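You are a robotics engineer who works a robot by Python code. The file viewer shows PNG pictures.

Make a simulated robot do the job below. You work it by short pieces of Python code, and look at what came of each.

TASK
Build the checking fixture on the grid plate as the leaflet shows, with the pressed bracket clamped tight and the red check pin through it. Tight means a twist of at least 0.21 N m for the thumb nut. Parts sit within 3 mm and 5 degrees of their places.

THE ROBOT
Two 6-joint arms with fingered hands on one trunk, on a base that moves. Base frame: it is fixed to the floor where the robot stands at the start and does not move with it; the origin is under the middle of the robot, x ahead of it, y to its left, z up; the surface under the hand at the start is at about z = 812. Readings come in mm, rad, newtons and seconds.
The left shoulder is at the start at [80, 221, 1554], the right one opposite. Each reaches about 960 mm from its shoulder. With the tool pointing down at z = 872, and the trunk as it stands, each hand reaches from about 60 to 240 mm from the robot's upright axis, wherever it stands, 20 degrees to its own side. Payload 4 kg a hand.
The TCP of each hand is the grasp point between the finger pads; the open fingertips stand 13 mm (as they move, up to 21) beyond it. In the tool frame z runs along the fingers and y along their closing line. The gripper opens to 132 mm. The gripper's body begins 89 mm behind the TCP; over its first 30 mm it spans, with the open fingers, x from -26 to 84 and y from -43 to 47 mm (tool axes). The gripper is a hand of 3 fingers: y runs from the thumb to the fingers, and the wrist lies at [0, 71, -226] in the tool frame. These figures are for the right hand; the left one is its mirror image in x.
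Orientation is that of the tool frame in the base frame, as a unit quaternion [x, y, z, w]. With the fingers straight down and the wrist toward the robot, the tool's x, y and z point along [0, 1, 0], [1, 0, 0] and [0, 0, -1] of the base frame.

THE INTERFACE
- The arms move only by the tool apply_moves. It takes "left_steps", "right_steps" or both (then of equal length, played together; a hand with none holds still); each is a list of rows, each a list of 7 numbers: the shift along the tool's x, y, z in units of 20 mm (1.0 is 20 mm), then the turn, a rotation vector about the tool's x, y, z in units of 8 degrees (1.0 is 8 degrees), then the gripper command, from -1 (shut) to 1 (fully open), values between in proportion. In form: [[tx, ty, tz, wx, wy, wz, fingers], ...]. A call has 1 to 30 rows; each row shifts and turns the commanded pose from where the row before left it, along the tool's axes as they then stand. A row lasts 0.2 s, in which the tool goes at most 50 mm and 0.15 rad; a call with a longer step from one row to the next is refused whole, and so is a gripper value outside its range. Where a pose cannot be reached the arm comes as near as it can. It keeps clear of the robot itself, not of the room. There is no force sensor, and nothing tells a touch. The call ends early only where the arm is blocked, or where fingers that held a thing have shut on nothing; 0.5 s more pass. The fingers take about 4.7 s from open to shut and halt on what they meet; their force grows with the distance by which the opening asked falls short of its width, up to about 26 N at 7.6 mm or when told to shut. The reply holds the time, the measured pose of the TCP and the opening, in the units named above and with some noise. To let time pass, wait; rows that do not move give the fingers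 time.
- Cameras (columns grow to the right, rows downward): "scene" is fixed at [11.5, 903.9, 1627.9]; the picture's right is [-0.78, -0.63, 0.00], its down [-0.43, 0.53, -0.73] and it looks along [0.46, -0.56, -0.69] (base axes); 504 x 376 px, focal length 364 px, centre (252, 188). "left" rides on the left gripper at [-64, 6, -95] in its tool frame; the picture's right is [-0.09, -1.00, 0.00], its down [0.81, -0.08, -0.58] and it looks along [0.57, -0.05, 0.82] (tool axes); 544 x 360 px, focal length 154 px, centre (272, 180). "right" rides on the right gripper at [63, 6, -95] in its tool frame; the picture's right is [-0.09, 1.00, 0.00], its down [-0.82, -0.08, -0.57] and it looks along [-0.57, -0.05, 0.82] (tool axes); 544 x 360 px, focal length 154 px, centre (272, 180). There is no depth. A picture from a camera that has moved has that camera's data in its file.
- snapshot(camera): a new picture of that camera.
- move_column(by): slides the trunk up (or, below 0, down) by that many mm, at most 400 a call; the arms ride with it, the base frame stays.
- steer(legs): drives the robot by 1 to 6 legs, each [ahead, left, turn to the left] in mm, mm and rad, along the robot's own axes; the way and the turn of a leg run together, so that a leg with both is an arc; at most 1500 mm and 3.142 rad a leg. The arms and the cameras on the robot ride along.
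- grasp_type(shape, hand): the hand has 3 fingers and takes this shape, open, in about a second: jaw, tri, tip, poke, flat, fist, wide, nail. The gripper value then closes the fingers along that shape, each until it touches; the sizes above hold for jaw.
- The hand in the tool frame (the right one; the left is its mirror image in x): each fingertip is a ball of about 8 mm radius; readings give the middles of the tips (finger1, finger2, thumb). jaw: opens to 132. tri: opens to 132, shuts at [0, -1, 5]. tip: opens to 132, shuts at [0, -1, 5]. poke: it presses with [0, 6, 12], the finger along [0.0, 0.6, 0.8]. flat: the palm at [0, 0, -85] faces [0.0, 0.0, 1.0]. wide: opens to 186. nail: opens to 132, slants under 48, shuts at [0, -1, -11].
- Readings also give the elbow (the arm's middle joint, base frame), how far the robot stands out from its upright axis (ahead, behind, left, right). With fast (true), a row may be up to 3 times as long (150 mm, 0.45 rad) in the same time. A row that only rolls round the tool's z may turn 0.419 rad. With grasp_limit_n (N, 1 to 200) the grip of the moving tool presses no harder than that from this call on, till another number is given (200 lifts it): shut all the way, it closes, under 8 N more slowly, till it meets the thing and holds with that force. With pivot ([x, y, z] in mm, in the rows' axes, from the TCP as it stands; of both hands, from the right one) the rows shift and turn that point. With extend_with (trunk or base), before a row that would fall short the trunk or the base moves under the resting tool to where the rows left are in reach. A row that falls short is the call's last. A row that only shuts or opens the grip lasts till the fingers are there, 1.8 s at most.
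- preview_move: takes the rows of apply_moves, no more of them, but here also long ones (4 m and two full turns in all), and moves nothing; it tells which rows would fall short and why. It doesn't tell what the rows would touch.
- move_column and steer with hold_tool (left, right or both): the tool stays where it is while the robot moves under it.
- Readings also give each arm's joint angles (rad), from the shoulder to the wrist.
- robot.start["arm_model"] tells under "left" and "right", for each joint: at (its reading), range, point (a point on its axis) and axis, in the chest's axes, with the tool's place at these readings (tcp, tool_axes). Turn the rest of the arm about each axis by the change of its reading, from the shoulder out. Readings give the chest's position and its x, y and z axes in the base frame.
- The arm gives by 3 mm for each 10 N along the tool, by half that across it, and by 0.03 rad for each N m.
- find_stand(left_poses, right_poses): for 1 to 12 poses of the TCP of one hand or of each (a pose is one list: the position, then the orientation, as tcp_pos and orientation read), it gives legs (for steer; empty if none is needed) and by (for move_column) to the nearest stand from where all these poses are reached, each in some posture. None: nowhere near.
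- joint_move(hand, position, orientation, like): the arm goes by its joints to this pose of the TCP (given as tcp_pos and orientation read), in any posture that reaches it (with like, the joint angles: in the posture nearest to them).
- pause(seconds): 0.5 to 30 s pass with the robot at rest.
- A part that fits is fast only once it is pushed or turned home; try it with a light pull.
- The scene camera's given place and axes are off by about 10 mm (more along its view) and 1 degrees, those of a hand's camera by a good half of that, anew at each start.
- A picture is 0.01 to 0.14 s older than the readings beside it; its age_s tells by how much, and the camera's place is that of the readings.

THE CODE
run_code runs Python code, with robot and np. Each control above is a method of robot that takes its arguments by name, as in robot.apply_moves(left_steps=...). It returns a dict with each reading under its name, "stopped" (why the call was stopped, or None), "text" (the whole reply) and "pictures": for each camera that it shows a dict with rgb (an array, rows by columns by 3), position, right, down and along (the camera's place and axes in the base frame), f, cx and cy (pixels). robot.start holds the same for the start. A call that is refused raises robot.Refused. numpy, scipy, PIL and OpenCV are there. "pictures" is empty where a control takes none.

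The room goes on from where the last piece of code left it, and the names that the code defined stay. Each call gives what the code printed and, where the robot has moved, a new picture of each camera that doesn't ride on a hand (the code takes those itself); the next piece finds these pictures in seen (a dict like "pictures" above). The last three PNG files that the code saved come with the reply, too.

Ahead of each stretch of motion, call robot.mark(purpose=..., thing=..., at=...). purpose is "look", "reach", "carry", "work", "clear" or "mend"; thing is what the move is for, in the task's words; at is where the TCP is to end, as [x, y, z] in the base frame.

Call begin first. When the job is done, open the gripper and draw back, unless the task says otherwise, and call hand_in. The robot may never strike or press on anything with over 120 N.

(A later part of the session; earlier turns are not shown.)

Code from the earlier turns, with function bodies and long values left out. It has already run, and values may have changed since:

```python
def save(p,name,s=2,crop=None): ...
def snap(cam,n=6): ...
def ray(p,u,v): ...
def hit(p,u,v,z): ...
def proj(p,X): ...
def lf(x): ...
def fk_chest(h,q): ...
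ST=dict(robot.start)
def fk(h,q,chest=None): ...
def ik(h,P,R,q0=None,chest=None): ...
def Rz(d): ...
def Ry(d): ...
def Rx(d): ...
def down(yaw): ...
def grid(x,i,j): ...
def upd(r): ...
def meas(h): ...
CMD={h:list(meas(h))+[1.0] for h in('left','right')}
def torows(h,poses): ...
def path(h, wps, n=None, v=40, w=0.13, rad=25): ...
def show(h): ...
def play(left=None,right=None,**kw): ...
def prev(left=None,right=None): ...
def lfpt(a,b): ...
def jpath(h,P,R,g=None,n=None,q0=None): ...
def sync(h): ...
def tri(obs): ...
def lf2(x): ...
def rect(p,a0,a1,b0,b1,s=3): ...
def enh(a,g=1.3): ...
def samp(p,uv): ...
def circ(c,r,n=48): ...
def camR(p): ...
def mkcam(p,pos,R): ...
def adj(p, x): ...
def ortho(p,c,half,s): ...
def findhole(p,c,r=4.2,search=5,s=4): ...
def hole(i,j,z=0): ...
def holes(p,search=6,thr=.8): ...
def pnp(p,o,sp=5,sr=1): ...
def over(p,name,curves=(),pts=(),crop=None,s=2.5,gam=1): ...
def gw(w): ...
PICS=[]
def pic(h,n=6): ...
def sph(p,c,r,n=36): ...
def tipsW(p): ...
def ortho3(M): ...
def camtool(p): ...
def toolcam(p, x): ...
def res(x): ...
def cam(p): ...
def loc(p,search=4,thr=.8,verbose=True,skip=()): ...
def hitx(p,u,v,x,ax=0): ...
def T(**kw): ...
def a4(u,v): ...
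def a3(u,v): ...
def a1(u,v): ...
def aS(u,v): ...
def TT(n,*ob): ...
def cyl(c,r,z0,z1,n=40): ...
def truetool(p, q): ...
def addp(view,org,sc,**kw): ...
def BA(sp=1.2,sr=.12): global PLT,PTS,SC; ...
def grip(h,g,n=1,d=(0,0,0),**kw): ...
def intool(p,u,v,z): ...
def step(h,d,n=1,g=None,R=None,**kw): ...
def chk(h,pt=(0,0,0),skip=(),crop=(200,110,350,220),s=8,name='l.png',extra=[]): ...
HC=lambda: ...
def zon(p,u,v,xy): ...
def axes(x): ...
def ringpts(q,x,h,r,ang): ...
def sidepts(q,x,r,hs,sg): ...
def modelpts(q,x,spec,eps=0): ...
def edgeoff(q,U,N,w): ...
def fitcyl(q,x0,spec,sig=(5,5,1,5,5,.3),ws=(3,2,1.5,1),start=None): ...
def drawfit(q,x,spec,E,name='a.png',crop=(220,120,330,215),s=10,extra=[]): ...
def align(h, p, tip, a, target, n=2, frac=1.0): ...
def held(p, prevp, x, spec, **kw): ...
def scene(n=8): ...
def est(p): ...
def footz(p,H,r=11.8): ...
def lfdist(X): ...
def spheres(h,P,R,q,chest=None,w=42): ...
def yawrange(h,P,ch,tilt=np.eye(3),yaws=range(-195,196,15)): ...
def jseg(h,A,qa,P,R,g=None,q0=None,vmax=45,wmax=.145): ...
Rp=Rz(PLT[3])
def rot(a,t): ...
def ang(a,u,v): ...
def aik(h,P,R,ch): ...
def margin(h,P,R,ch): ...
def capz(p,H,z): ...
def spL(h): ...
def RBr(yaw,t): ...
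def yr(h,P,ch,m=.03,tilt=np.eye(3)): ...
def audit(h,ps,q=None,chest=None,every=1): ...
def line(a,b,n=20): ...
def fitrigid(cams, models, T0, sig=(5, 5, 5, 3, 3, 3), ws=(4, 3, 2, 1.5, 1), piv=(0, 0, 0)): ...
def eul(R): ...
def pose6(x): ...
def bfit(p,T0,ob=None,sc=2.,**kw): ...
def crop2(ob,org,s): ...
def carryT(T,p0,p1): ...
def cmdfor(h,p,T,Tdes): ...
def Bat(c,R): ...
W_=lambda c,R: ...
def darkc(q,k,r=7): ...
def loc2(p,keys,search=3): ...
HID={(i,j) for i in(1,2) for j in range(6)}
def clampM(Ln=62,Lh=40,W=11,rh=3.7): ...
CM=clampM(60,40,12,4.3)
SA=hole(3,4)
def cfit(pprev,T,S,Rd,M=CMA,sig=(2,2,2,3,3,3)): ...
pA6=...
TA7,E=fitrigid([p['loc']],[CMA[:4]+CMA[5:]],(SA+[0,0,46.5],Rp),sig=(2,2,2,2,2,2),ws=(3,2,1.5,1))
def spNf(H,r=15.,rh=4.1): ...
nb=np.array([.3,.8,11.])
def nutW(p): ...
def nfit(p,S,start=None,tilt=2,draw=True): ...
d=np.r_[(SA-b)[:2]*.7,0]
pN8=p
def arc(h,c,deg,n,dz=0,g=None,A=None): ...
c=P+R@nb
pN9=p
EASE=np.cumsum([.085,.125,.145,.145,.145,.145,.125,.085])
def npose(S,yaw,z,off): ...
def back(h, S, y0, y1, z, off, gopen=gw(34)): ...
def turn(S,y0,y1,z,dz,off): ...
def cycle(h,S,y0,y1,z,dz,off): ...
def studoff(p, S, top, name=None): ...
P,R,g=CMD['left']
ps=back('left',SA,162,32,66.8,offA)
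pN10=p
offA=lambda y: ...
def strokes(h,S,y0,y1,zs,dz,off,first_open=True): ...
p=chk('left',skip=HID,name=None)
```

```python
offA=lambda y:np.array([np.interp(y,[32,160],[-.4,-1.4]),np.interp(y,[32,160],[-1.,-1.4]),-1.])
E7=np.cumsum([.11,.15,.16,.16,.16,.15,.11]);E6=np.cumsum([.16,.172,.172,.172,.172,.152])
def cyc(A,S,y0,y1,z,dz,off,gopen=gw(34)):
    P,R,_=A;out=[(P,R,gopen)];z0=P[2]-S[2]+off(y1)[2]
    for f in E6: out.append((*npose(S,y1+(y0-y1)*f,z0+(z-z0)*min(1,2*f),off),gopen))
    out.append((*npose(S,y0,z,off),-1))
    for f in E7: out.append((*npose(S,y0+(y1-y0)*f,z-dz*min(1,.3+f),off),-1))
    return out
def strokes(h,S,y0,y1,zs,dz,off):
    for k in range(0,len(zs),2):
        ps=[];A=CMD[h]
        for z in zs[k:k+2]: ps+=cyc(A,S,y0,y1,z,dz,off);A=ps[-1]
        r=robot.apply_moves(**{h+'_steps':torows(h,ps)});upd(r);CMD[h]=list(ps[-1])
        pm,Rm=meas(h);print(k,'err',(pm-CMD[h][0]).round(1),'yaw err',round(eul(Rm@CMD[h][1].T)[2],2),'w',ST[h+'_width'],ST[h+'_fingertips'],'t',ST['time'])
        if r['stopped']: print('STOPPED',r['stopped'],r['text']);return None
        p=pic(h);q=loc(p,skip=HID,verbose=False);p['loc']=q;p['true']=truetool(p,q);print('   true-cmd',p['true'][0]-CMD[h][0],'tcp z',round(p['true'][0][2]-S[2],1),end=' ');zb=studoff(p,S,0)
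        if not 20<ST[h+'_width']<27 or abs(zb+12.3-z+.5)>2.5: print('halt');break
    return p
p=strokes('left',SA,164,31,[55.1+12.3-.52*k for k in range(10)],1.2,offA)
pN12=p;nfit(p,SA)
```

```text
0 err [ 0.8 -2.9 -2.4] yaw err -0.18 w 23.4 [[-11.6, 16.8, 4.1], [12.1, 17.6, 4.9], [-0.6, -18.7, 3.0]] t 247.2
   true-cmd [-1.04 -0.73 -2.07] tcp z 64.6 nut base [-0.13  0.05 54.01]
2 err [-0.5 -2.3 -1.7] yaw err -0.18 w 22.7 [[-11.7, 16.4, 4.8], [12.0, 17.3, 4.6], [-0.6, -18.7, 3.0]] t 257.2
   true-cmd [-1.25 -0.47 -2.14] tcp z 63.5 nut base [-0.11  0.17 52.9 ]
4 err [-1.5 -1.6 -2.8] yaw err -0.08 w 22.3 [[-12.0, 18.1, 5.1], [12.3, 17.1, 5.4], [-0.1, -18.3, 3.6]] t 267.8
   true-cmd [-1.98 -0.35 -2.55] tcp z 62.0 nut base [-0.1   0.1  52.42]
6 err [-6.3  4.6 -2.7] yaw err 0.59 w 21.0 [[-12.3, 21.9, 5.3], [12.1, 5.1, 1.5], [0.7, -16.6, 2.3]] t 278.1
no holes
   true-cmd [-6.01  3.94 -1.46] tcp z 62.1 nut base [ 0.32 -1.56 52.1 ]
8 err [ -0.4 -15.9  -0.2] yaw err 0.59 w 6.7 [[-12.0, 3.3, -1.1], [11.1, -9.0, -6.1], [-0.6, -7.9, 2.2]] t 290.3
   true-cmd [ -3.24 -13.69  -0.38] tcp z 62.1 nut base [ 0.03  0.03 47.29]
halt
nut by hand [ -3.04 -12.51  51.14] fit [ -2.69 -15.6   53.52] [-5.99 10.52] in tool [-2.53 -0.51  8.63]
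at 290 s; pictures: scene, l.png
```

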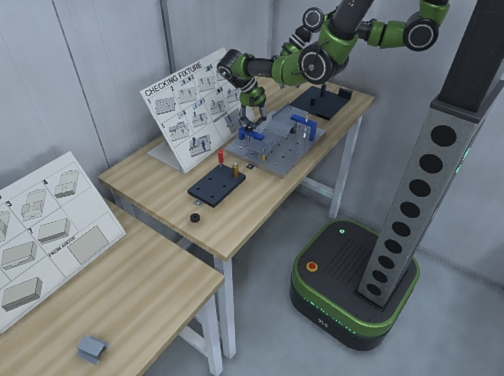

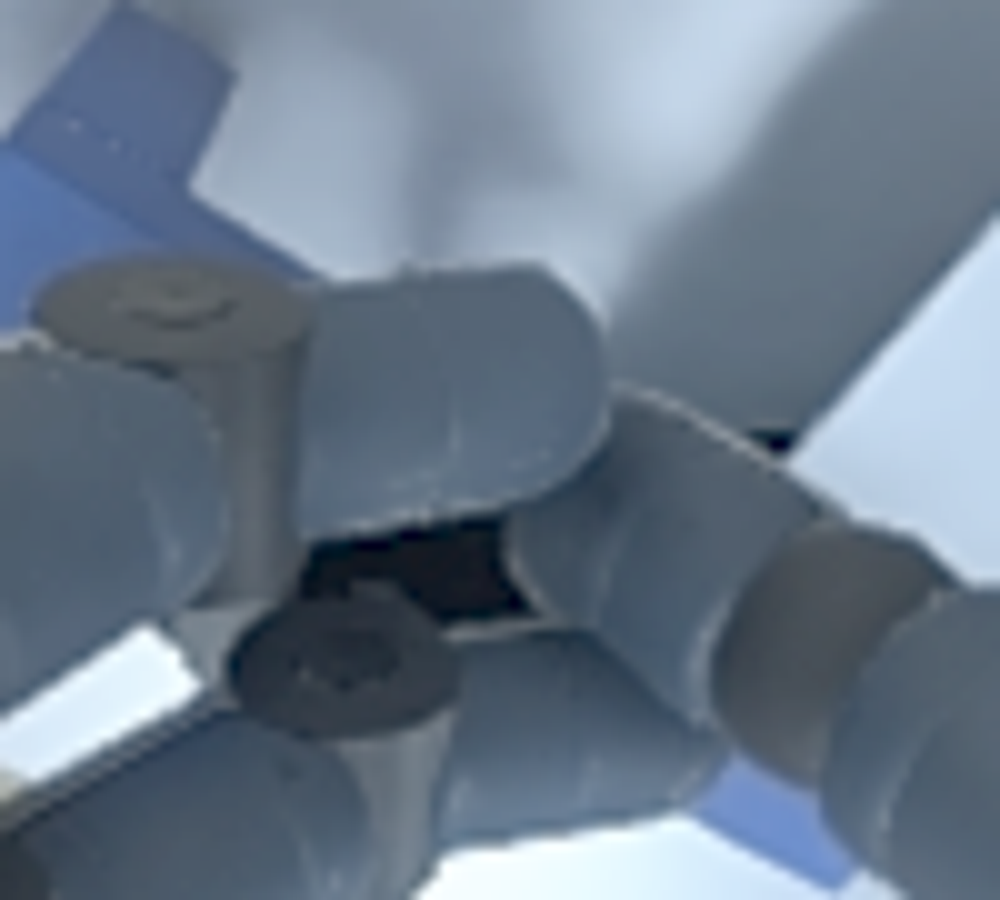

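```python
for k,v in ST.items(): print(k,v)
print(CMD['left'])
over(pN12['loc'],'l0.png',HC()+cyl(SA,15,SA[2]+52,SA[2]+64,24),s=2,gam=.7)
over(PICS[-2]['loc'],'l1.png',HC()+cyl(SA,15,SA[2]+52,SA[2]+64,24),s=2,gam=.7)
for pp in PICS[-7:]: print(pp['id'],pp['chest'],pp['base'],pp['q'],pp['meas'][0],pp['fk'][0],pp['cmd'][0])
r=robot.preview_move(left_steps=[[0,0,0,0,0,0,-1]]);print(r['text'])
pr=pic('right');qr=loc(pr,skip=HID,search=8);over(qr,'r0.png',HC(),s=2,gam=.7)
```

```text
, -1.2, 0.002]
stands out: [759.0, 290.0, 794.0, 302.0]
chest position: [4.7, 2.4, 1552.7]
chest axes: [[1.0, 0.0, -0.0027], [0.0, 1.0, -0.0017], [0.0027, 0.0017, 1.0]]
time 290.3
left_tcp_pos [701.1, 43.1, 883.5]
left_orientation [0.488, 0.873, 0.002, 0.002]
left_width 6.7
left_shape jaw
left_fingertips [[-12.0, 3.3, -1.1], [11.1, -9.0, -6.1], [-0.6, -7.9, 2.2]]
left_joint angles [-0.009, 0.241, 0.0, 1.103, 0.382, -1.93, 0.59]
left_elbow [431.4, 90.0, 1224.1]
right_tcp_pos [697.8, -174.5, 962.5]
right_orientation [0.961, -0.277, 0.001, 0.0]
right_width 41.9
right_shape jaw
right_fingertips [[11.9, 28.6, 4.4], [-11.3, 28.6, 4.7], [0.5, -29.5, 3.9]]
right_joint angles [-0.333, -0.021, 0.0, 1.66, 0.464, -1.108, 2.361]
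right_elbow [335.0, -337.3, 1203.2]
trunk travel left (down, up) [-831.0, 9.0]
robot x, y, heading [225.4, -132.1, -0.006]
stands out [588.0, 290.0, 290.0, 319.0]
chest position [227.1, -134.8, 1579.2]
chest axes [[1.0, -0.006, -0.0007], [0.006, 1.0, 0.0043], [0.0007, -0.0043, 1.0]]
pictures {'scene': {'position': array([  11.5,  903.9, 1627.9]), 'right': array([-0.78, -0.63,  0.  ]), 'down': array([-0.43,  0.53, -0.73]), 'along': array([ 0.46, -0.56, -0.69]), 'f': 364.4, 'cx': 252.0, 'cy': 188.0, 'age_s': 0.055, 'rgb': array([[[145, 156, 173],
        [147, 158, 174],
        [148, 160, 175],
        ...,
        [ 58,  82,  50],
        [ 64,  90,  55],
        [ 69,  97,  59]],

       [[149, 161, 177],
        [149, 160, 176],
        [150, 161, 177],
        ...,
        [ 55,  77,  46],
        [ 59,  82,  50],
        [ 62,  87,  53]],

       [[151, 163, 177],
        [151, 162, 177],
        [150, 160, 177],
        ...,
        [ 44,  64,  37],
        [ 53,  75,  45],
        [ 57,  80,  50]],

       ...,

       [[152, 145, 126],
        [150, 142, 123],
        [149, 143, 122],
        ...,
        [ 91, 101, 111],
        [ 91, 102, 111],
        [ 91, 101, 111]],

       [[151, 144, 123],
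        [150, 142, 121],
        [149, 141, 120],
        ...,
        [ 90, 100, 110],
        [ 89,  99, 109],
        [ 90, 100, 110]],

       [[150, 143, 121],
        [147, 140, 118],
        [147, 139, 118],
        ...,
        [ 91,  99, 110],
        [ 89,  98, 109],
        [ 89,  99, 110]]], shape=(376, 504, 3), dtype=uint8)}, 'right': {'position': array([ 632.9,  -34.4, 1080.6]), 'right': array([ 1.  , -0.09, -0.  ]), 'down': array([-0.07, -0.81,  0.58]), 'along': array([-0.05, -0.57, -0.82]), 'f': 154.5, 'cx': 272.0, 'cy': 180.0, 'age_s': 0.03, 'rgb': array([[[101, 118, 131],
        [104, 120, 134],
        [105, 121, 135],
        ...,
        [146, 161, 170],
        [147, 162, 172],
        [146, 161, 171]],

       [[ 77,  91, 105],
        [ 88, 102, 116],
        [100, 115, 129],
        ...,
        [145, 161, 170],
        [146, 161, 170],
        [147, 162, 171]],

       [[ 73,  86, 100],
        [ 79,  92, 106],
        [ 84,  97, 112],
        ...,
        [146, 162, 171],
        [147, 161, 170],
        [146, 160, 169]],

       ...,

       [[137, 154, 170],
        [136, 153, 169],
        [136, 153, 169],
        ...,
        [132, 150, 167],
        [132, 149, 167],
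        [131, 149, 167]],

       [[137, 153, 170],
        [136, 152, 169],
        [134, 152, 168],
        ...,
        [133, 151, 168],
        [132, 149, 167],
        [134, 151, 169]],

       [[137, 153, 171],
        [138, 154, 171],
        [136, 153, 169],
        ...,
        [132, 150, 166],
        [132, 150, 167],
        [133, 150, 168]]], shape=(360, 544, 3), dtype=uint8)}, 'left': {'position': array([ 240.8,  683.2, 1116.8]), 'right': array([-1.  , -0.09,  0.  ]), 'down': array([-0.07,  0.82,  0.57]), 'along': array([-0.05,  0.57, -0.82]), 'f': 154.5, 'cx': 272.0, 'cy': 180.0, 'age_s': 0.025, 'rgb': array([[[146, 149, 137],
        [145, 149, 135],
        [146, 150, 135],
        ...,
        [112, 132, 150],
        [112, 133, 151],
        [112, 133, 151]],

       [[148, 151, 138],
        [146, 150, 135],
        [147, 151, 136],
        ...,
        [113, 134, 151],
        [112, 133, 150],
        [111, 133, 150]],

       [[147, 151, 137],
        [147, 150, 136],
        [147, 150, 136],
        ...,
        [114, 135, 152],
        [112, 133, 151],
        [111, 133, 150]],

       ...,

       [[137, 156, 174],
        [137, 157, 174],
        [138, 158, 175],
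        ...,
        [126, 147, 171],
        [131, 151, 174],
        [127, 147, 169]],

       [[138, 157, 174],
        [137, 156, 174],
        [136, 156, 173],
        ...,
        [133, 151, 174],
        [134, 152, 172],
        [ 65,  82,  99]],

       [[137, 156, 174],
        [137, 156, 173],
        [137, 157, 173],
        ...,
        [ 75,  92, 112],
        [ 64,  78,  95],
        [ 19,  31,  45]]], shape=(360, 544, 3), dtype=uint8)}}
arm_model {'left': {'at': [1.16815, 0.53983, 0.0, 1.1308, -0.6744, -1.90276, -1.31895], 'range': [[-1.8675, 1.8675], [-1.15192, 2.16421], [0.0, 0.0], [0.03491, 2.56563], [-2.86234, 2.86234], [-2.00713, 2.00713], [-3.00197, 3.00197]], 'point': [[75.6, 218.0, 104.3], [75.8, 218.1, 0.7], [98.8, 271.5, -95.6], [164.9, 425.9, -300.8], [209.1, 529.6, -327.4], [299.7, 742.5, -303.6], [255.0, 742.7, -357.4]], 'axis': [[-0.0027, -0.0017, 1.0], [0.9201, -0.3918, 0.0018], [0.0, 0.0, 0.0], [0.9201, -0.3918, 0.0018], [-0.3896, -0.9153, -0.1023], [0.7447, -0.2477, -0.6198], [0.6393, -0.0019, 0.7689]], 'slides': [False, False, False, False, False, False, False], 'tcp': [230.0, 743.1, -529.5], 'tool_axes': [[0.0, 1.0, 0.0025], [1.0, 0.0, 0.0045], [0.0045, 0.0025, -1.0]]}, 'right': {'at': [-0.19234, 0.83252, 0.0, 0.50335, 0.13718, -2.0197, 0.20752], 'range': [[-1.8675, 1.8675], [-1.15192, 2.16421], [0.0, 0.0], [0.03491, 2.56563], [-2.86234, 2.86234], [-2.00713, 2.00713], [-3.00197, 3.00197]], 'point': [[75.6, -223.7, 103.6], [75.8, -223.5, 0.0], [157.7, -207.5, -75.5], [373.8, -165.2, -223.4], [469.7, -146.5, -285.5], [691.9, -103.2, -339.0], [647.1, -103.0, -392.8]], 'axis': [[0.0027, 0.0017, -1.0], [0.1911, -0.9816, -0.0012], [0.0, 0.0, 0.0], [0.1911, -0.9816, -0.0012], [0.9552, 0.1863, -0.2299], [0.1584, -0.9782, -0.1342], [-0.6397, 0.0019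, -0.7686]], 'slides': [False, False, False, False, False, False, False], 'tcp': [622.1, -102.6, -564.9], 'tool_axes': [[0.0, 1.0, 0.0024], [1.0, 0.0, 0.004], [0.004, 0.0024, -1.0]]}}
left joints allow a turn about the tool's z of [3.665, -2.443]
right joints allow a turn about the tool's z of [0.349, -1.571]
[array([701.49,  59.01, 883.7 ]), array([[-0.52,  0.86,  0.  ],
       [ 0.86,  0.52,  0.  ],
       [ 0.  ,  0.  , -1.  ]]), -1]
122 [229.7, -127.7, 1577.9] [225.8, -131.9, -0.006] [-0.04, -0.112, 0.0, 1.534, 0.243, -0.759, 2.749] [704.3  56.9 886.8] [702.71  55.98 887.95] [704.22  58.89 887.98]
123 [229.0, -127.7, 1578.2] [225.8, -131.9, -0.006] [0.007, 0.241, 0.0, 1.114, 0.368, -1.948, 0.579] [702.6  56.  885.8] [698.97  55.03 887.36] [701.7   57.69 887.18]
124 [228.7, -127.7, 1578.3] [225.8, -131.8, -0.006] [0.005, 0.241, 0.0, 1.115, 0.36, -1.955, 0.572] [702.3  56.1 885.5] [697.75  55.64 887.95] [701.49  59.01 887.86]
125 [229.0, -128.0, 1578.2] [225.8, -131.9, -0.006] [0.005, 0.241, 0.0, 1.112, 0.358, -1.953, 0.571] [701.   56.7 885.1] [697.4   55.89 886.81] [701.49  59.01 886.82]
126 [229.1, -127.8, 1578.1] [225.8, -131.8, -0.006] [0.005, 0.239, 0.0, 1.112, 0.36, -1.946, 0.569] [700.   57.4 883. ] [697.77  55.01 885.47] [701.49  59.01 885.78]
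127 [226.3, -124.8, 1578.1] [225.7, -131.6, -0.006] [0.01, 0.232, 0.0, 1.115, 0.354, -1.944, 0.578] [695.2  63.6 882. ] [692.5   61.24 883.85] [701.49  59.01 884.74]
128 [227.1, -134.8, 1579.2] [225.4, -132.1, -0.006] [-0.009, 0.241, 0.0, 1.103, 0.382, -1.93, 0.59] [701.1  43.1 883.5] [697.77  42.05 886.61] [701.49  59.01 883.7 ]
every row is in reach
left fingertips at the last pose, as now bent (base frame): [[708.0, 47.0, 882.0], [686.0, 62.0, 887.0], [693.0, 52.0, 879.0]]
loc 3 shift [-0.44  0.19  0.69] rot [-0.03  0.01 -0.03] rms 0.164
at 290 s; pictures: scene, l0.png, l1.png, r0.png
```

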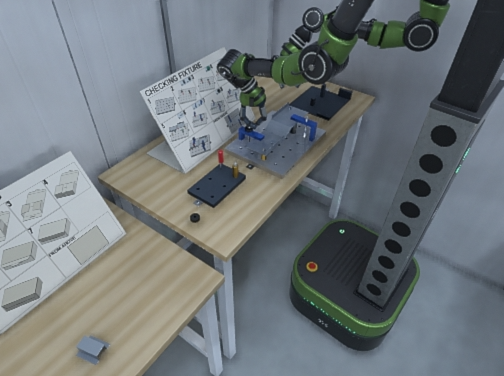

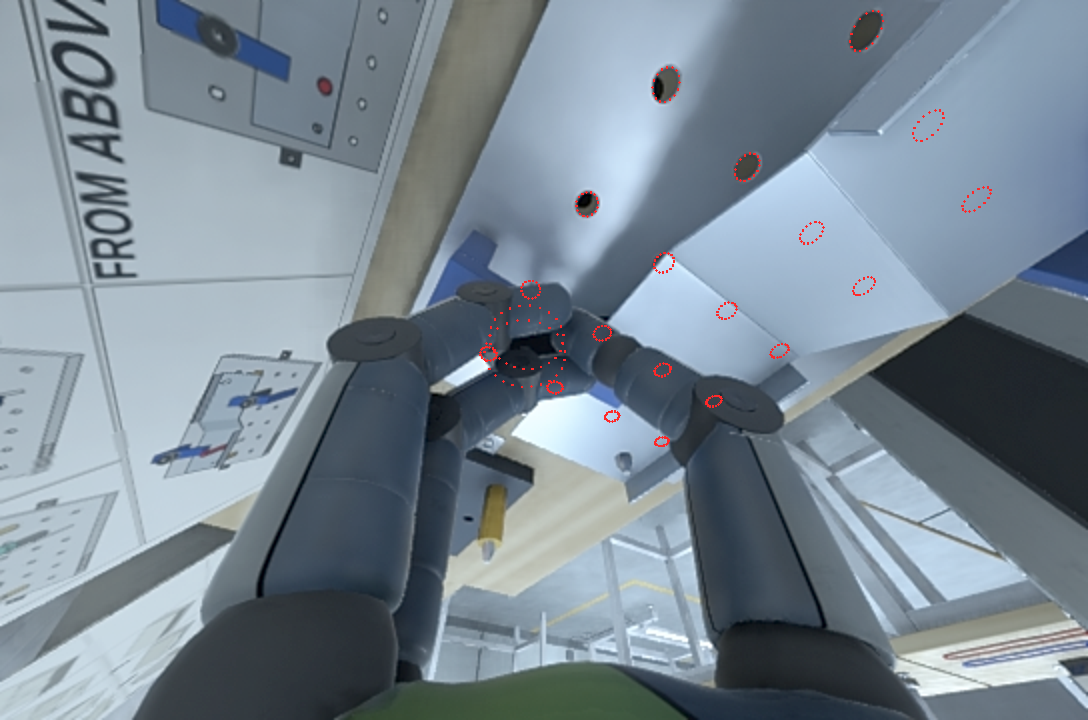

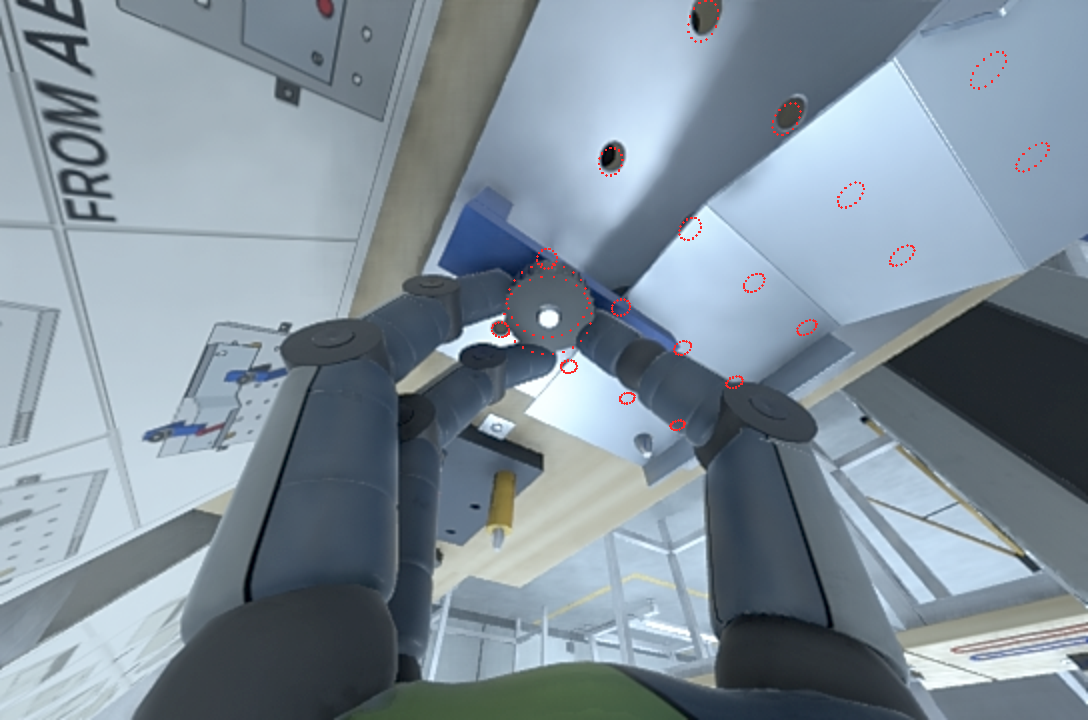

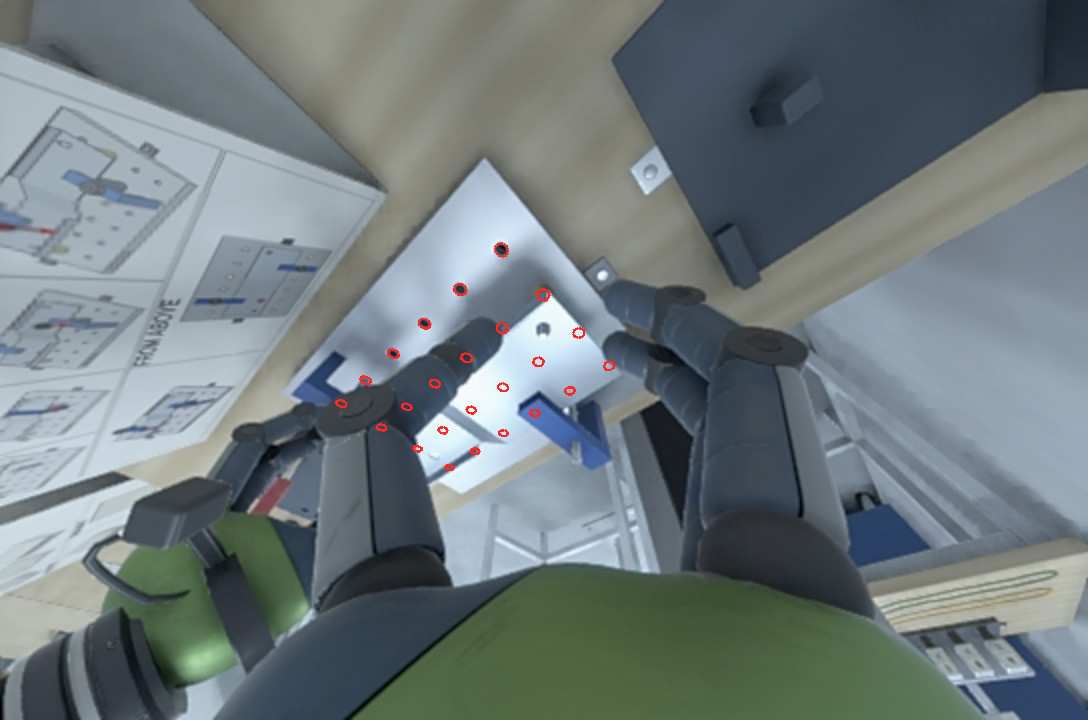

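```python
robot.mark(purpose='mend',thing='thumb nut',at=[float(v) for v in SA+[0,0,85]])
P,R,g=CMD['left']
play(left=[(P+[-1,-11,3],R,-1),(P+[-1,-12,12],R,gw(10)),(P+[-1,-11,22],R,gw(40)),(P+[-1,-11,22],R,gw(40))])
p=chk('left',skip=HID,crop=None,s=2,name='l0.png');pN13=p
def nutz(p,S,z0):
    q=p['loc'];x,E=fitcyl(q,np.r_[S[:2],S[2]+z0,0,0],spNf(12)[1:],sig=(.4,.4,20,.3,.3,.01),ws=(3,2,1.5,1));print('nut base',x[:3]-S);return x[2]-S[2]
nutz(p,SA,52)
CMv=[line((-58,12,0),(-18,12,0),12),line((-58,-12,0),(-18,-12,0),12),line((18,12,0),(38,12,0),8),line((18,-12,0),(38,-12,0),8),CM[2],CM[3]]
over(p['loc'],'l.png',[TA7[0]+c@TA7[1].T for c in CMv],crop=(200,100,350,220),s=7,gam=.6)
```

```text
left tcp [698.   44.7 902.7] err [-2.49 -3.31 -3.  ] rot err [0.47 0.13 0.18] w 38.8 q [-0.021, 0.216, 0.0, 1.201, 0.386, -1.998, 0.627] chest [228.5, -127.9, 1578.1] t 291.5
loc 2 shift [-1.71  0.54 -0.6 ] rot [-0.03  0.01  0.01] rms 0.032
true [696.45  46.51 901.96] true-cmd [-4.04 -1.49 -3.74] pt [696.45  46.51 901.96] tips [[-11.6, 27.7, 5.0], [11.6, 28.2, 6.2], [0.4, -29.0, 4.5]]
nut base [-0.26  0.01 50.98]
at 292 s; pictures: scene, l0.png, l.png
```

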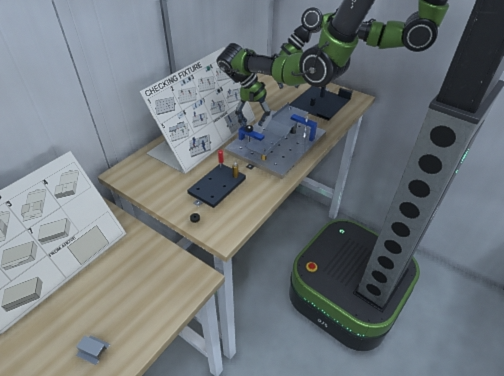

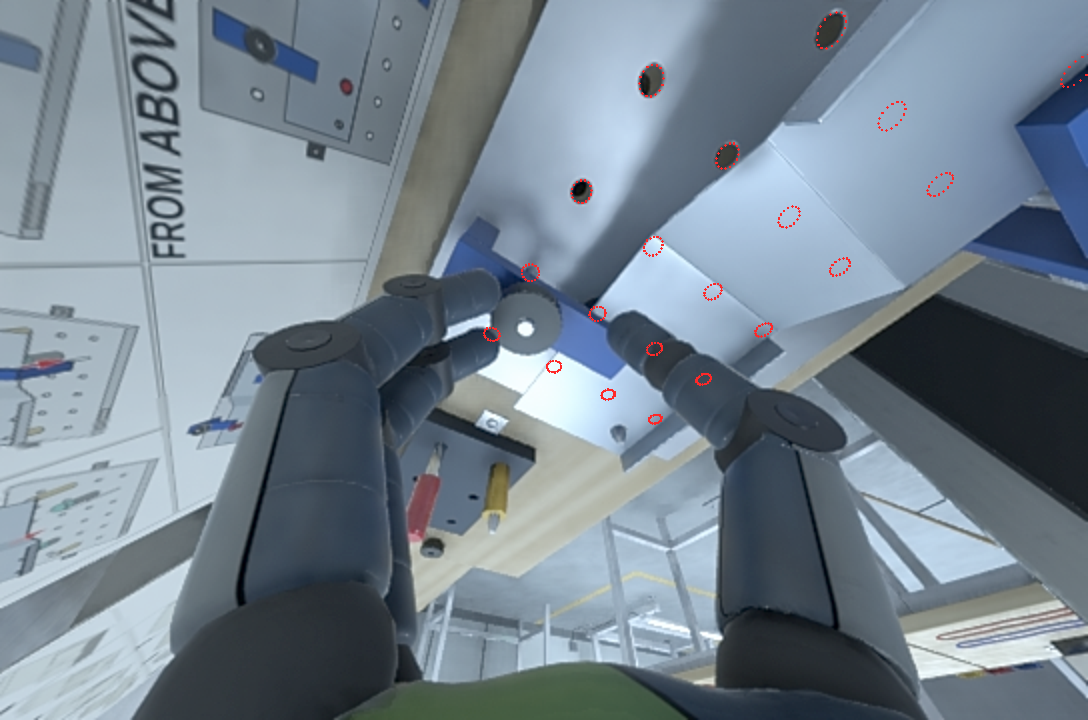

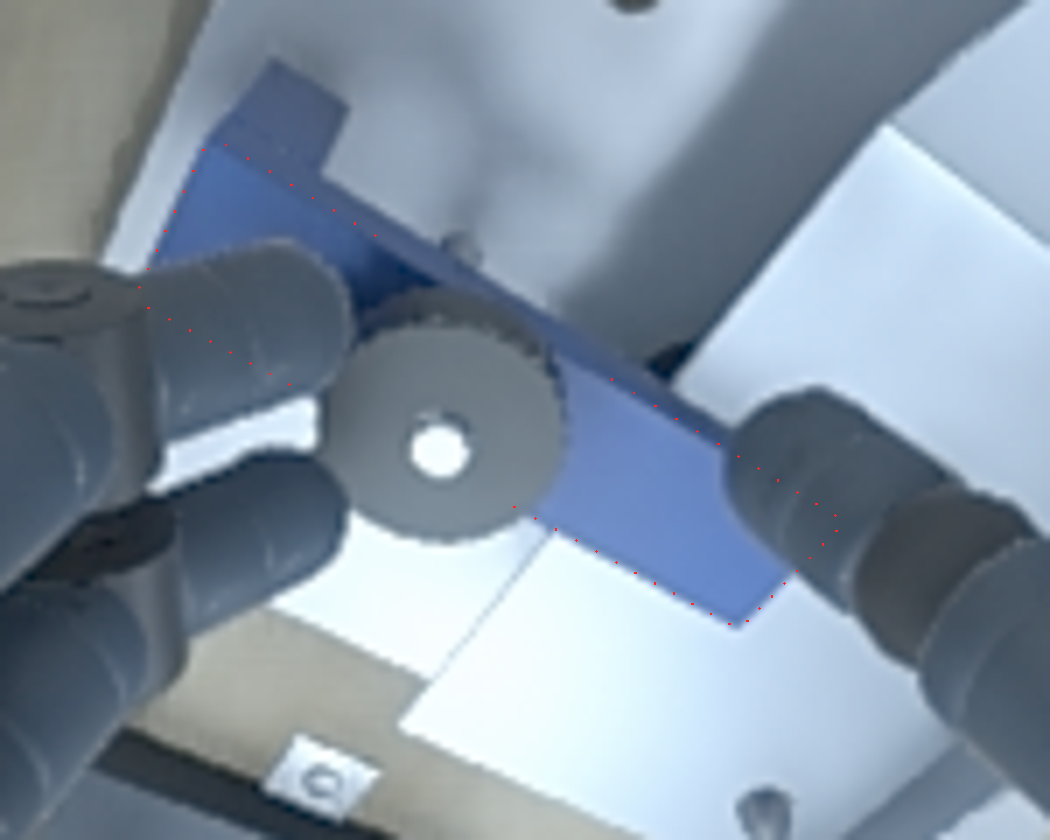

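```python
offv=np.array([-2.5,-1.5,-3.]);P,R,g=CMD['left'];ps=[]
for f in EASE:
    Pn,Rn=npose(SA,31+(162-31)*f,81-3*f,lambda y:offv);w_=min(1,2.2*f);ps.append((P*(1-w_)+Pn*w_,Rn,gw(38)))
play(left=ps)
def look(h,S,z0,img=False):
    p=pic(h);q=loc(p,skip=HID,verbose=False);p['loc']=q;p['true']=truetool(p,q);P,R=p['true']
    p['cen']=P+R@[0,.9,0]-S;print('  holes',len(p.get('holes',[])),'true-cmd',(P-CMD[h][0]).round(1),'grip centre',p['cen'].round(1),'yaw err',round(eul(R@CMD[h][1].T)[2],2),end=' ');p['zb']=nutz(p,S,z0)
    if img: over(q,'l.png',[],crop=(200,100,350,220),s=7,gam=.6)
    return p
p=look('left',SA,51)
d=np.array([0,0,51+12.5])-p['cen'];P,R,g=CMD['left'];print(d)
if np.linalg.norm(d[:2])<5:
    play(left=[(P+d*[1,1,.5],R,g),(P+d,R,g)]);p=look('left',SA,51,True)
```

```text
Traceback (most recent call last):
  File "code140", line 4, in <module>
    play(left=ps)
    ~~~~^^^^^^^^^
  File "code5", line 40, in play
    r=robot.apply_moves(**{h+'_steps':torows(h,ps[a:a+30]) for h,ps in d.items()},**kw);upd(r)
Refused: row 1 steps farther than a row can; nothing moved
at 292 s; pictures: scene
```

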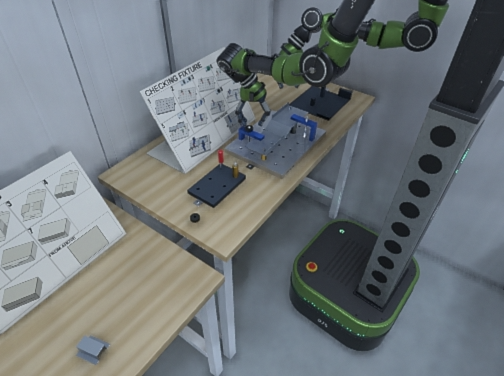

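```python
print(CMD['left'][0])
ps=[(*npose(SA,39,80,lambda y:offv),gw(38))]+[(*npose(SA,39+(162-39)*f,80-2*f,lambda y:offv),gw(38)) for f in E7]
play(left=ps)
def look(h,S,z0,img=False):
    p=pic(h);q=loc(p,skip=HID,verbose=False);p['loc']=q;p['true']=truetool(p,q);P,R=p['true']
    p['cen']=P+R@[0,.9,0]-S;print('  holes',len(p.get('holes',[])),'true-cmd',(P-CMD[h][0]).round(1),'grip centre',p['cen'].round(1),'yaw err',round(eul(R@CMD[h][1].T)[2],2),end=' ');p['zb']=nutz(p,S,z0)
    if img: over(q,'l.png',[],crop=(200,100,350,220),s=7,gam=.6)
    return p
p=look('left',SA,51)
d=np.array([0,0,51+12.5])-p['cen'];P,R,g=CMD['left'];print(d)
if np.linalg.norm(d[:2])<5:
    play(left=[(P+d*[1,1,.5],R,g),(P+d,R,g)]);p=look('left',SA,51,True)
```

```text
[700.49  48.01 905.7 ]
left tcp [703.7  57.  899.5] err [-1.52 -2.69 -2.68] rot err [-0.09 -0.07 -0.23] w 37.2 q [-0.037, -0.122, 0.0, 1.583, 0.248, -0.794, 2.752] chest [228.9, -127.0, 1579.2] t 293.7
  holes 4 true-cmd [-2.3 -3.6 -2. ] grip centre [ 0.2 -2.1 79. ] yaw err -0.34 nut base [ 0.42 -0.51 52.24]
[ -0.24   2.07 -15.46]
left tcp [703.7  58.3 883.3] err [-1.27 -3.46 -3.42] rot err [0.46 0.34 0.18] w 37.2 q [-0.037, -0.11, 0.0, 1.524, 0.243, -0.754, 2.751] chest [229.1, -127.0, 1579.2] t 294.5
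  holes 4 true-cmd [-2.8 -3.2 -3.2] grip centre [-0.5  0.3 62.3] yaw err 0.15 nut base [ 0.12 -0.45 51.62]
at 294 s; pictures: scene, l.png
```

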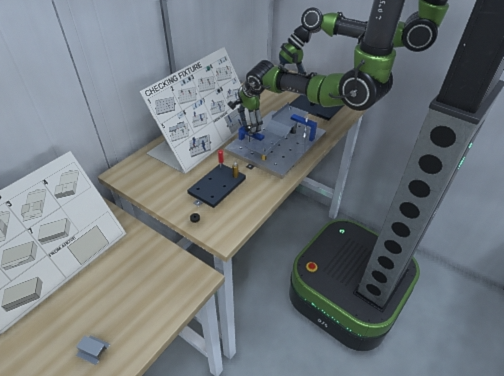

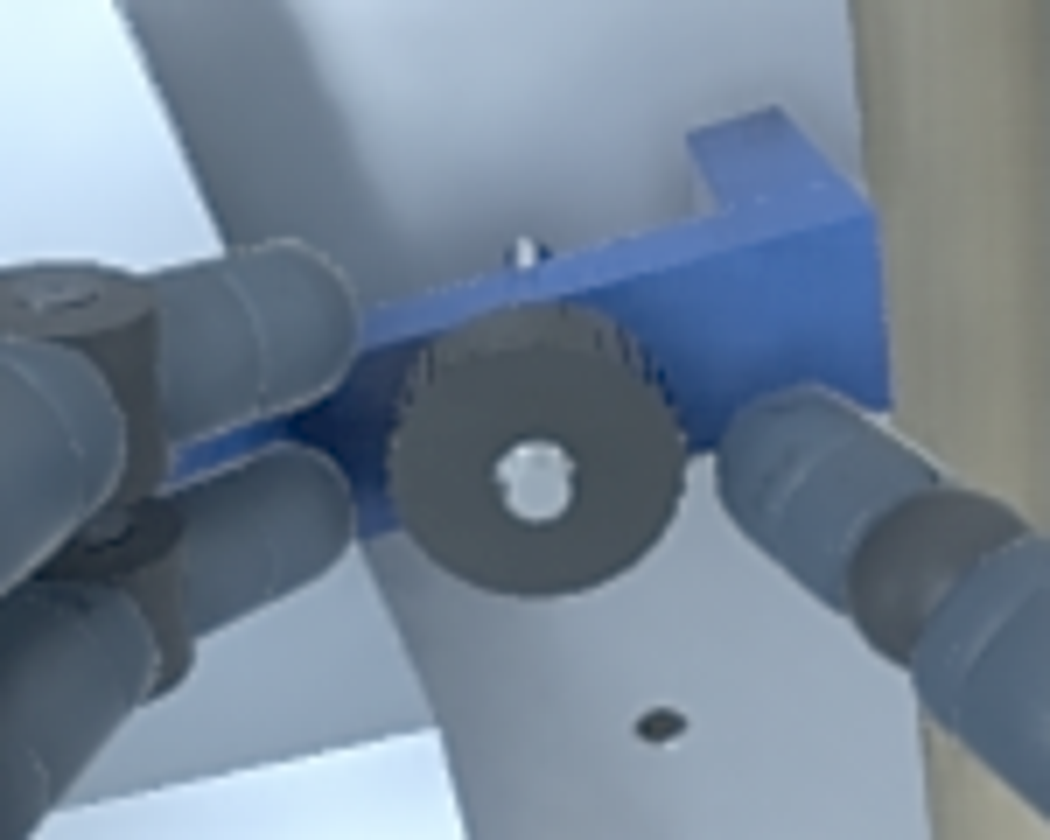

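```python
robot.mark(purpose='work',thing='thumb nut',at=[float(v) for v in SA+[0,0,61]])
O0=np.array([-2.7,-3.3,-3.]);DO=np.array([-.8,1.4,-.4]);Y0,Y1=162,36
def offf(y): return O0+DO*(Y0-y)/(Y0-Y1)
def fwd(h,S,z,gc=gw(22.5),E=EASE,dz=.4,y1=None):
    y1=Y1 if y1 is None else y1
    P,R,g=CMD[h];return [(P,R,gc)]+[(*npose(S,Y0+(y1-Y0)*f,z-dz*f,offf),gc) for f in E]
def ret(A,S,z,go=gw(36),y1=None):
    y1=Y1 if y1 is None else y1
    P,R,g=A;P1,_=npose(S,y1,z,offf);out=[(P,R,go)] if g!=go else []
    for f in EASE:
        Pn,Rn=npose(S,y1+(Y0-y1)*f,z,offf);out.append((Pn+(P-P1)*(1-f),Rn,go))
    return out
play(left=fwd('left',SA,63.3));print(ST['left_fingertips'])
p=look('left',SA,51,True)
grip('left',gw(36));p=look('left',SA,51)
```

```text
left tcp [702.7  57.7 884.7] err [-1.93 -2.14 -2.78] rot err [ 0.2  -0.1   0.36] w 24.3 q [0.017, 0.232, 0.0, 1.124, 0.407, -1.922, 0.651] chest [230.1, -127.7, 1578.0] t 297.3
[[-12.0, 18.0, 3.1], [11.2, 18.2, 5.1], [0.4, -20.0, 3.8]]
  holes 2 true-cmd [-4.  -1.8 -2.9] grip centre [-0.5  0.1 63.4] yaw err 0.17 nut base [-0.58  0.02 51.06]
left tcp [703.2  57.3 884.9] err [-1.43 -2.54 -2.58] rot err [ 0.2  -0.1   0.25] w 35.6 q [0.016, 0.234, 0.0, 1.122, 0.407, -1.923, 0.651] chest [230.2, -127.4, 1578.0] t 298.7
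  holes 2 true-cmd [-3.5 -2.1 -2.3] grip centre [ 0.  -0.2 64. ] yaw err 0.08 nut base [-0.44  0.24 51.54]
at 299 s; pictures: scene, l.png
```

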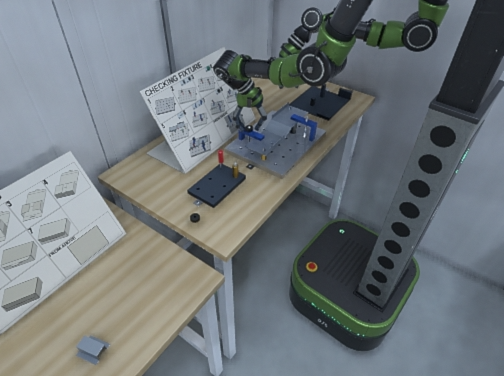

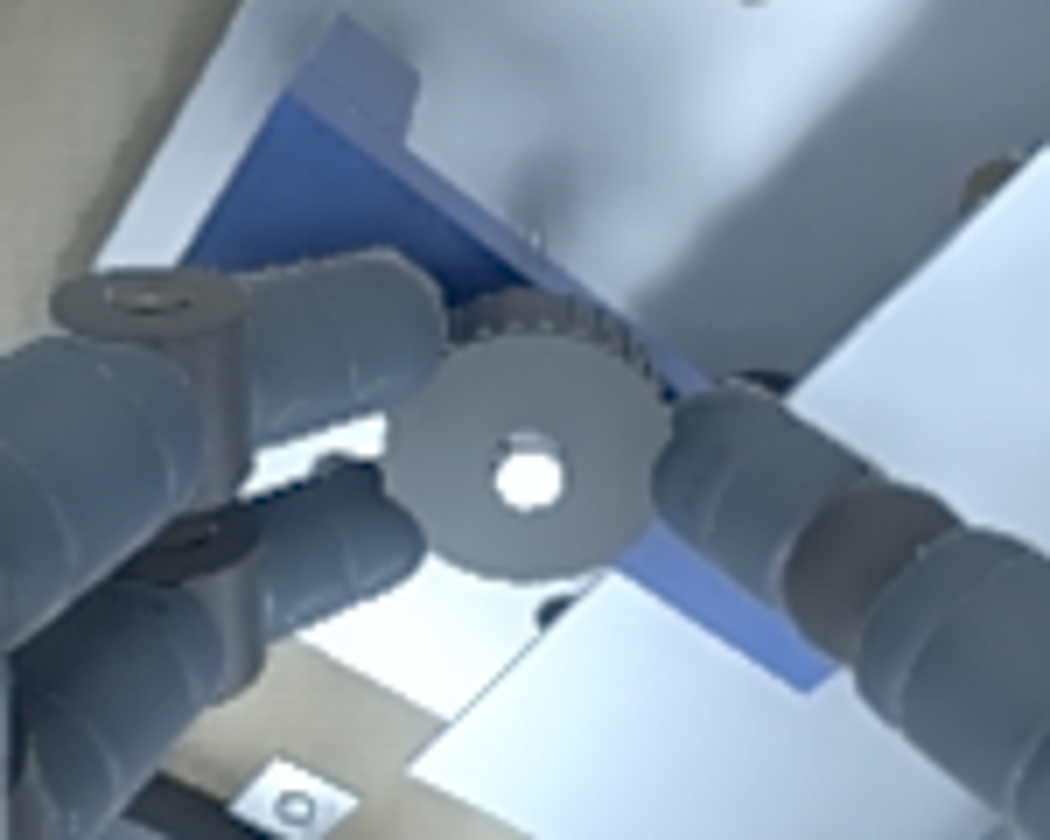

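```python
def prot(p,S,top):
    # how far the stud's tip stands over the nut's top face, from one picture
    q=p['loc'];zb=p.get('zb',top-14)
    x,E=fitcyl(q,np.r_[S[:2],S[2]+zb,0,0],[('ring',12,15,140,235),('ring',12,15,-30,70),('ring',0.,15,-25,60)],sig=(3,3,.01,.01,.01,.3),ws=(2,1.5,1))
    un=proj(q,x[:3]+[0,0,12])
    y,E=fitcyl(q,np.r_[x[:2],S[2]+top,0,0],[('ring',0,3.3,80,280)],sig=(3,3,.01,.01,.01,.1),ws=(2,1.5,1));us=proj(q,y[:3])
    return zon(q,*us,S)[2]-zon(q,*un,S)[2]
print([ (pp['id'],round(prot(pp,SA,66),1)) for pp in PICS[-4:]])
for pp,z in ((pN8,57.4),(pN10,56.8)): pp['zb']=z;print(prot(pp,SA,66))
play(left=ret(CMD['left'],SA,63.));p=look('left',SA,51);print('prot',prot(p,SA,66))
def rundown(h,S,top,p,n,zmin,stop):
    global O0
    for k in range(n):
        O0=O0+.6*((p['true'][0]-CMD[h][0])-O0)
        if np.linalg.norm(p['cen'][:2])>1.8: print('off centre');break
        z=max(p['zb']+11.8,zmin);ps=fwd(h,S,z);ps+=ret(ps[-1],S,max(z-.5,zmin))
        r=robot.apply_moves(**{h+'_steps':torows(h,ps)});upd(r);CMD[h]=list(ps[-1])
        if r['stopped']: print(r['text']);break
        p=look(h,S,p['zb']-.5,True);p['prot']=prot(p,S,top);print('  prot',round(p['prot'],2),'t',ST['time'])
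        if p['zb']<stop: break
    return p
p=rundown('left',SA,66,p,3,61.8,47)
```

```text
[(131, np.float64(1.9)), (132, np.float64(2.5)), (133, np.float64(2.6)), (134, np.float64(2.6))]
-1.8855029387407285
-1.3003329836188868
left tcp [704.9  57.8 886.3] err [-0.52 -3.69 -0.88] rot err [0.28 0.2  0.02] w 35.0 q [-0.037, -0.112, 0.0, 1.532, 0.246, -0.757, 2.747] chest [229.6, -127.5, 1578.0] t 300.8
  holes 4 true-cmd [-2.4 -3.5 -0.9] grip centre [ 0.3 -0.2 65.1] yaw err -0.08 nut base [ 0.01 -0.58 51.69]
prot 2.1788919359978536
  holes 4 true-cmd [-2.7 -3.1 -2.3] grip centre [-0.2  0.3 62.4] yaw err -0.14 nut base [-0.17 -1.19 50.55]
  prot 2.24 t 306.2
  holes 4 true-cmd [-2.5 -4.5 -1.6] grip centre [ 0.1 -1.3 62.3] yaw err -0.43 nut base [-0.   -0.73 51.64]
  prot 2.3 t 311.6
  holes 4 true-cmd [-2.2 -2.2 -1.8] grip centre [ 0.4  1.8 62.9] yaw err -0.12 nut base [-0.03 -0.87 51.52]
  prot 2.39 t 317.2
at 317 s; pictures: scene, l.png
```

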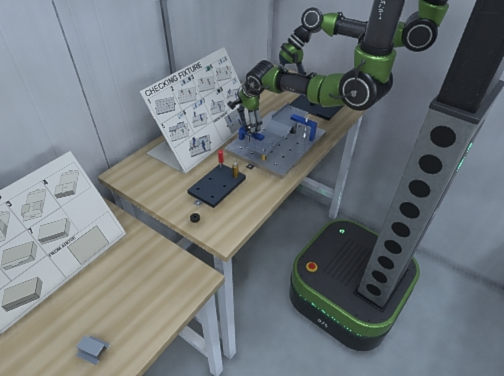

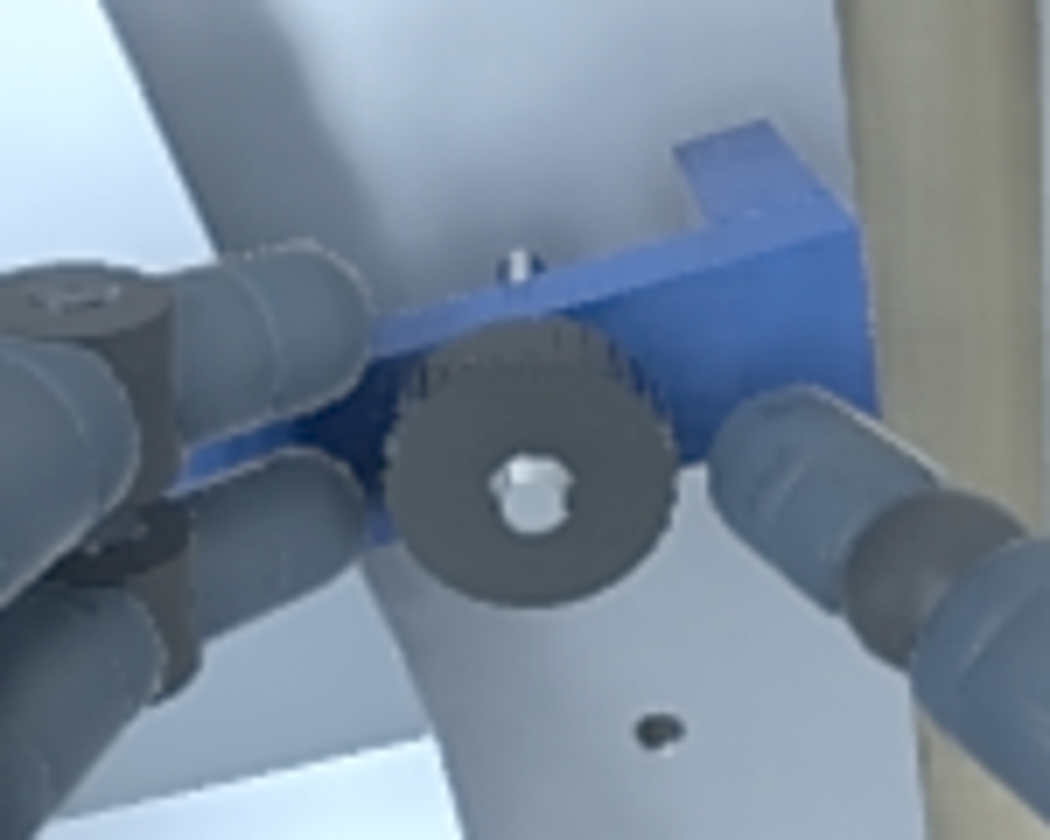

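```python
pLast=p
ids=[130,131,132,133,134,135,136,137,138];pp=[PICS[i] for i in ids];print([(x['id'],x['hand'],round(x['q'][6],1)) for x in pp])
qs=[x['loc'] for x in pp]
Mh=[line((20,12,0),(38,12,0),8),line((22,-12,0),(38,-12,0),8),CM[3]]
T,E=fitrigid(qs,[CMv if x['q'][6]<1 else Mh for x in pp],TA7,sig=(3,3,3,1,1,2),ws=(2,1.5,1));print('clamp',T[0]-SA,eul(T[1]@Rp.T))
for x in pp:
    q=x['loc'];o=[]
    for sp,z in (([('ring',0,15,140,235)],63.5),([('ring',0,15,-30,70)],63.5),([('ring',0.,15,-25,60)],51.5),([('ring',0,3.3,100,260)],66)):
        y,E=fitcyl(q,np.r_[SA[:2],SA[2]+z,0,0],sp,sig=(.01,.01,30,.01,.01,.001),ws=(2,1.5,1));o.append(round(y[2]-SA[2],1))
    print(x['id'],'far top, near top, near bottom, stud',o)
S=scene(24);u=proj(S,SA+[0,0,55]);over(S,'s.png',[],crop=(u[0]-20,u[1]-16,u[0]+20,u[1]+16),s=24,gam=.6)
over(PICS[131]['loc'],'l.png',[],crop=(220,100,340,200),s=9,gam=.5)
over(pA6['loc'],'r.png',[],crop=(0,205,40,245),s=20,gam=.5)
```

```text
[(130, 'left', 0.6), (131, 'left', 2.8), (132, 'left', 2.8), (133, 'left', 0.7), (134, 'left', 0.7), (135, 'left', 2.7), (136, 'left', 2.7), (137, 'left', 2.7), (138, 'left', 2.7)]
clamp [-0.81  0.32 47.94] [ 2.59 -1.17 -0.05]
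130 far top, near top, near bottom, stud [np.float64(63.1), np.float64(63.3), np.float64(46.5), np.float64(66.2)]
131 far top, near top, near bottom, stud [np.float64(64.3), np.float64(63.3), np.float64(54.1), np.float64(67.1)]
132 far top, near top, near bottom, stud [np.float64(64.1), np.float64(63.6), np.float64(53.6), np.float64(66.6)]
133 far top, near top, near bottom, stud [np.float64(63.5), np.float64(64.0), np.float64(52.3), np.float64(66.6)]
134 far top, near top, near bottom, stud [np.float64(64.0), np.float64(64.6), np.float64(53.0), np.float64(66.8)]
135 far top, near top, near bottom, stud [np.float64(64.3), np.float64(63.9), np.float64(53.6), np.float64(66.8)]
136 far top, near top, near bottom, stud [np.float64(64.1), np.float64(64.3), np.float64(54.0), np.float64(66.7)]
137 far top, near top, near bottom, stud [np.float64(64.5), np.float64(63.8), np.float64(54.0), np.float64(67.2)]
138 far top, near top, near bottom, stud [np.float64(64.6), np.float64(63.7), np.float64(54.2), np.float64(67.0)]
at 317 s; pictures: s.png, l.png, r.png
```

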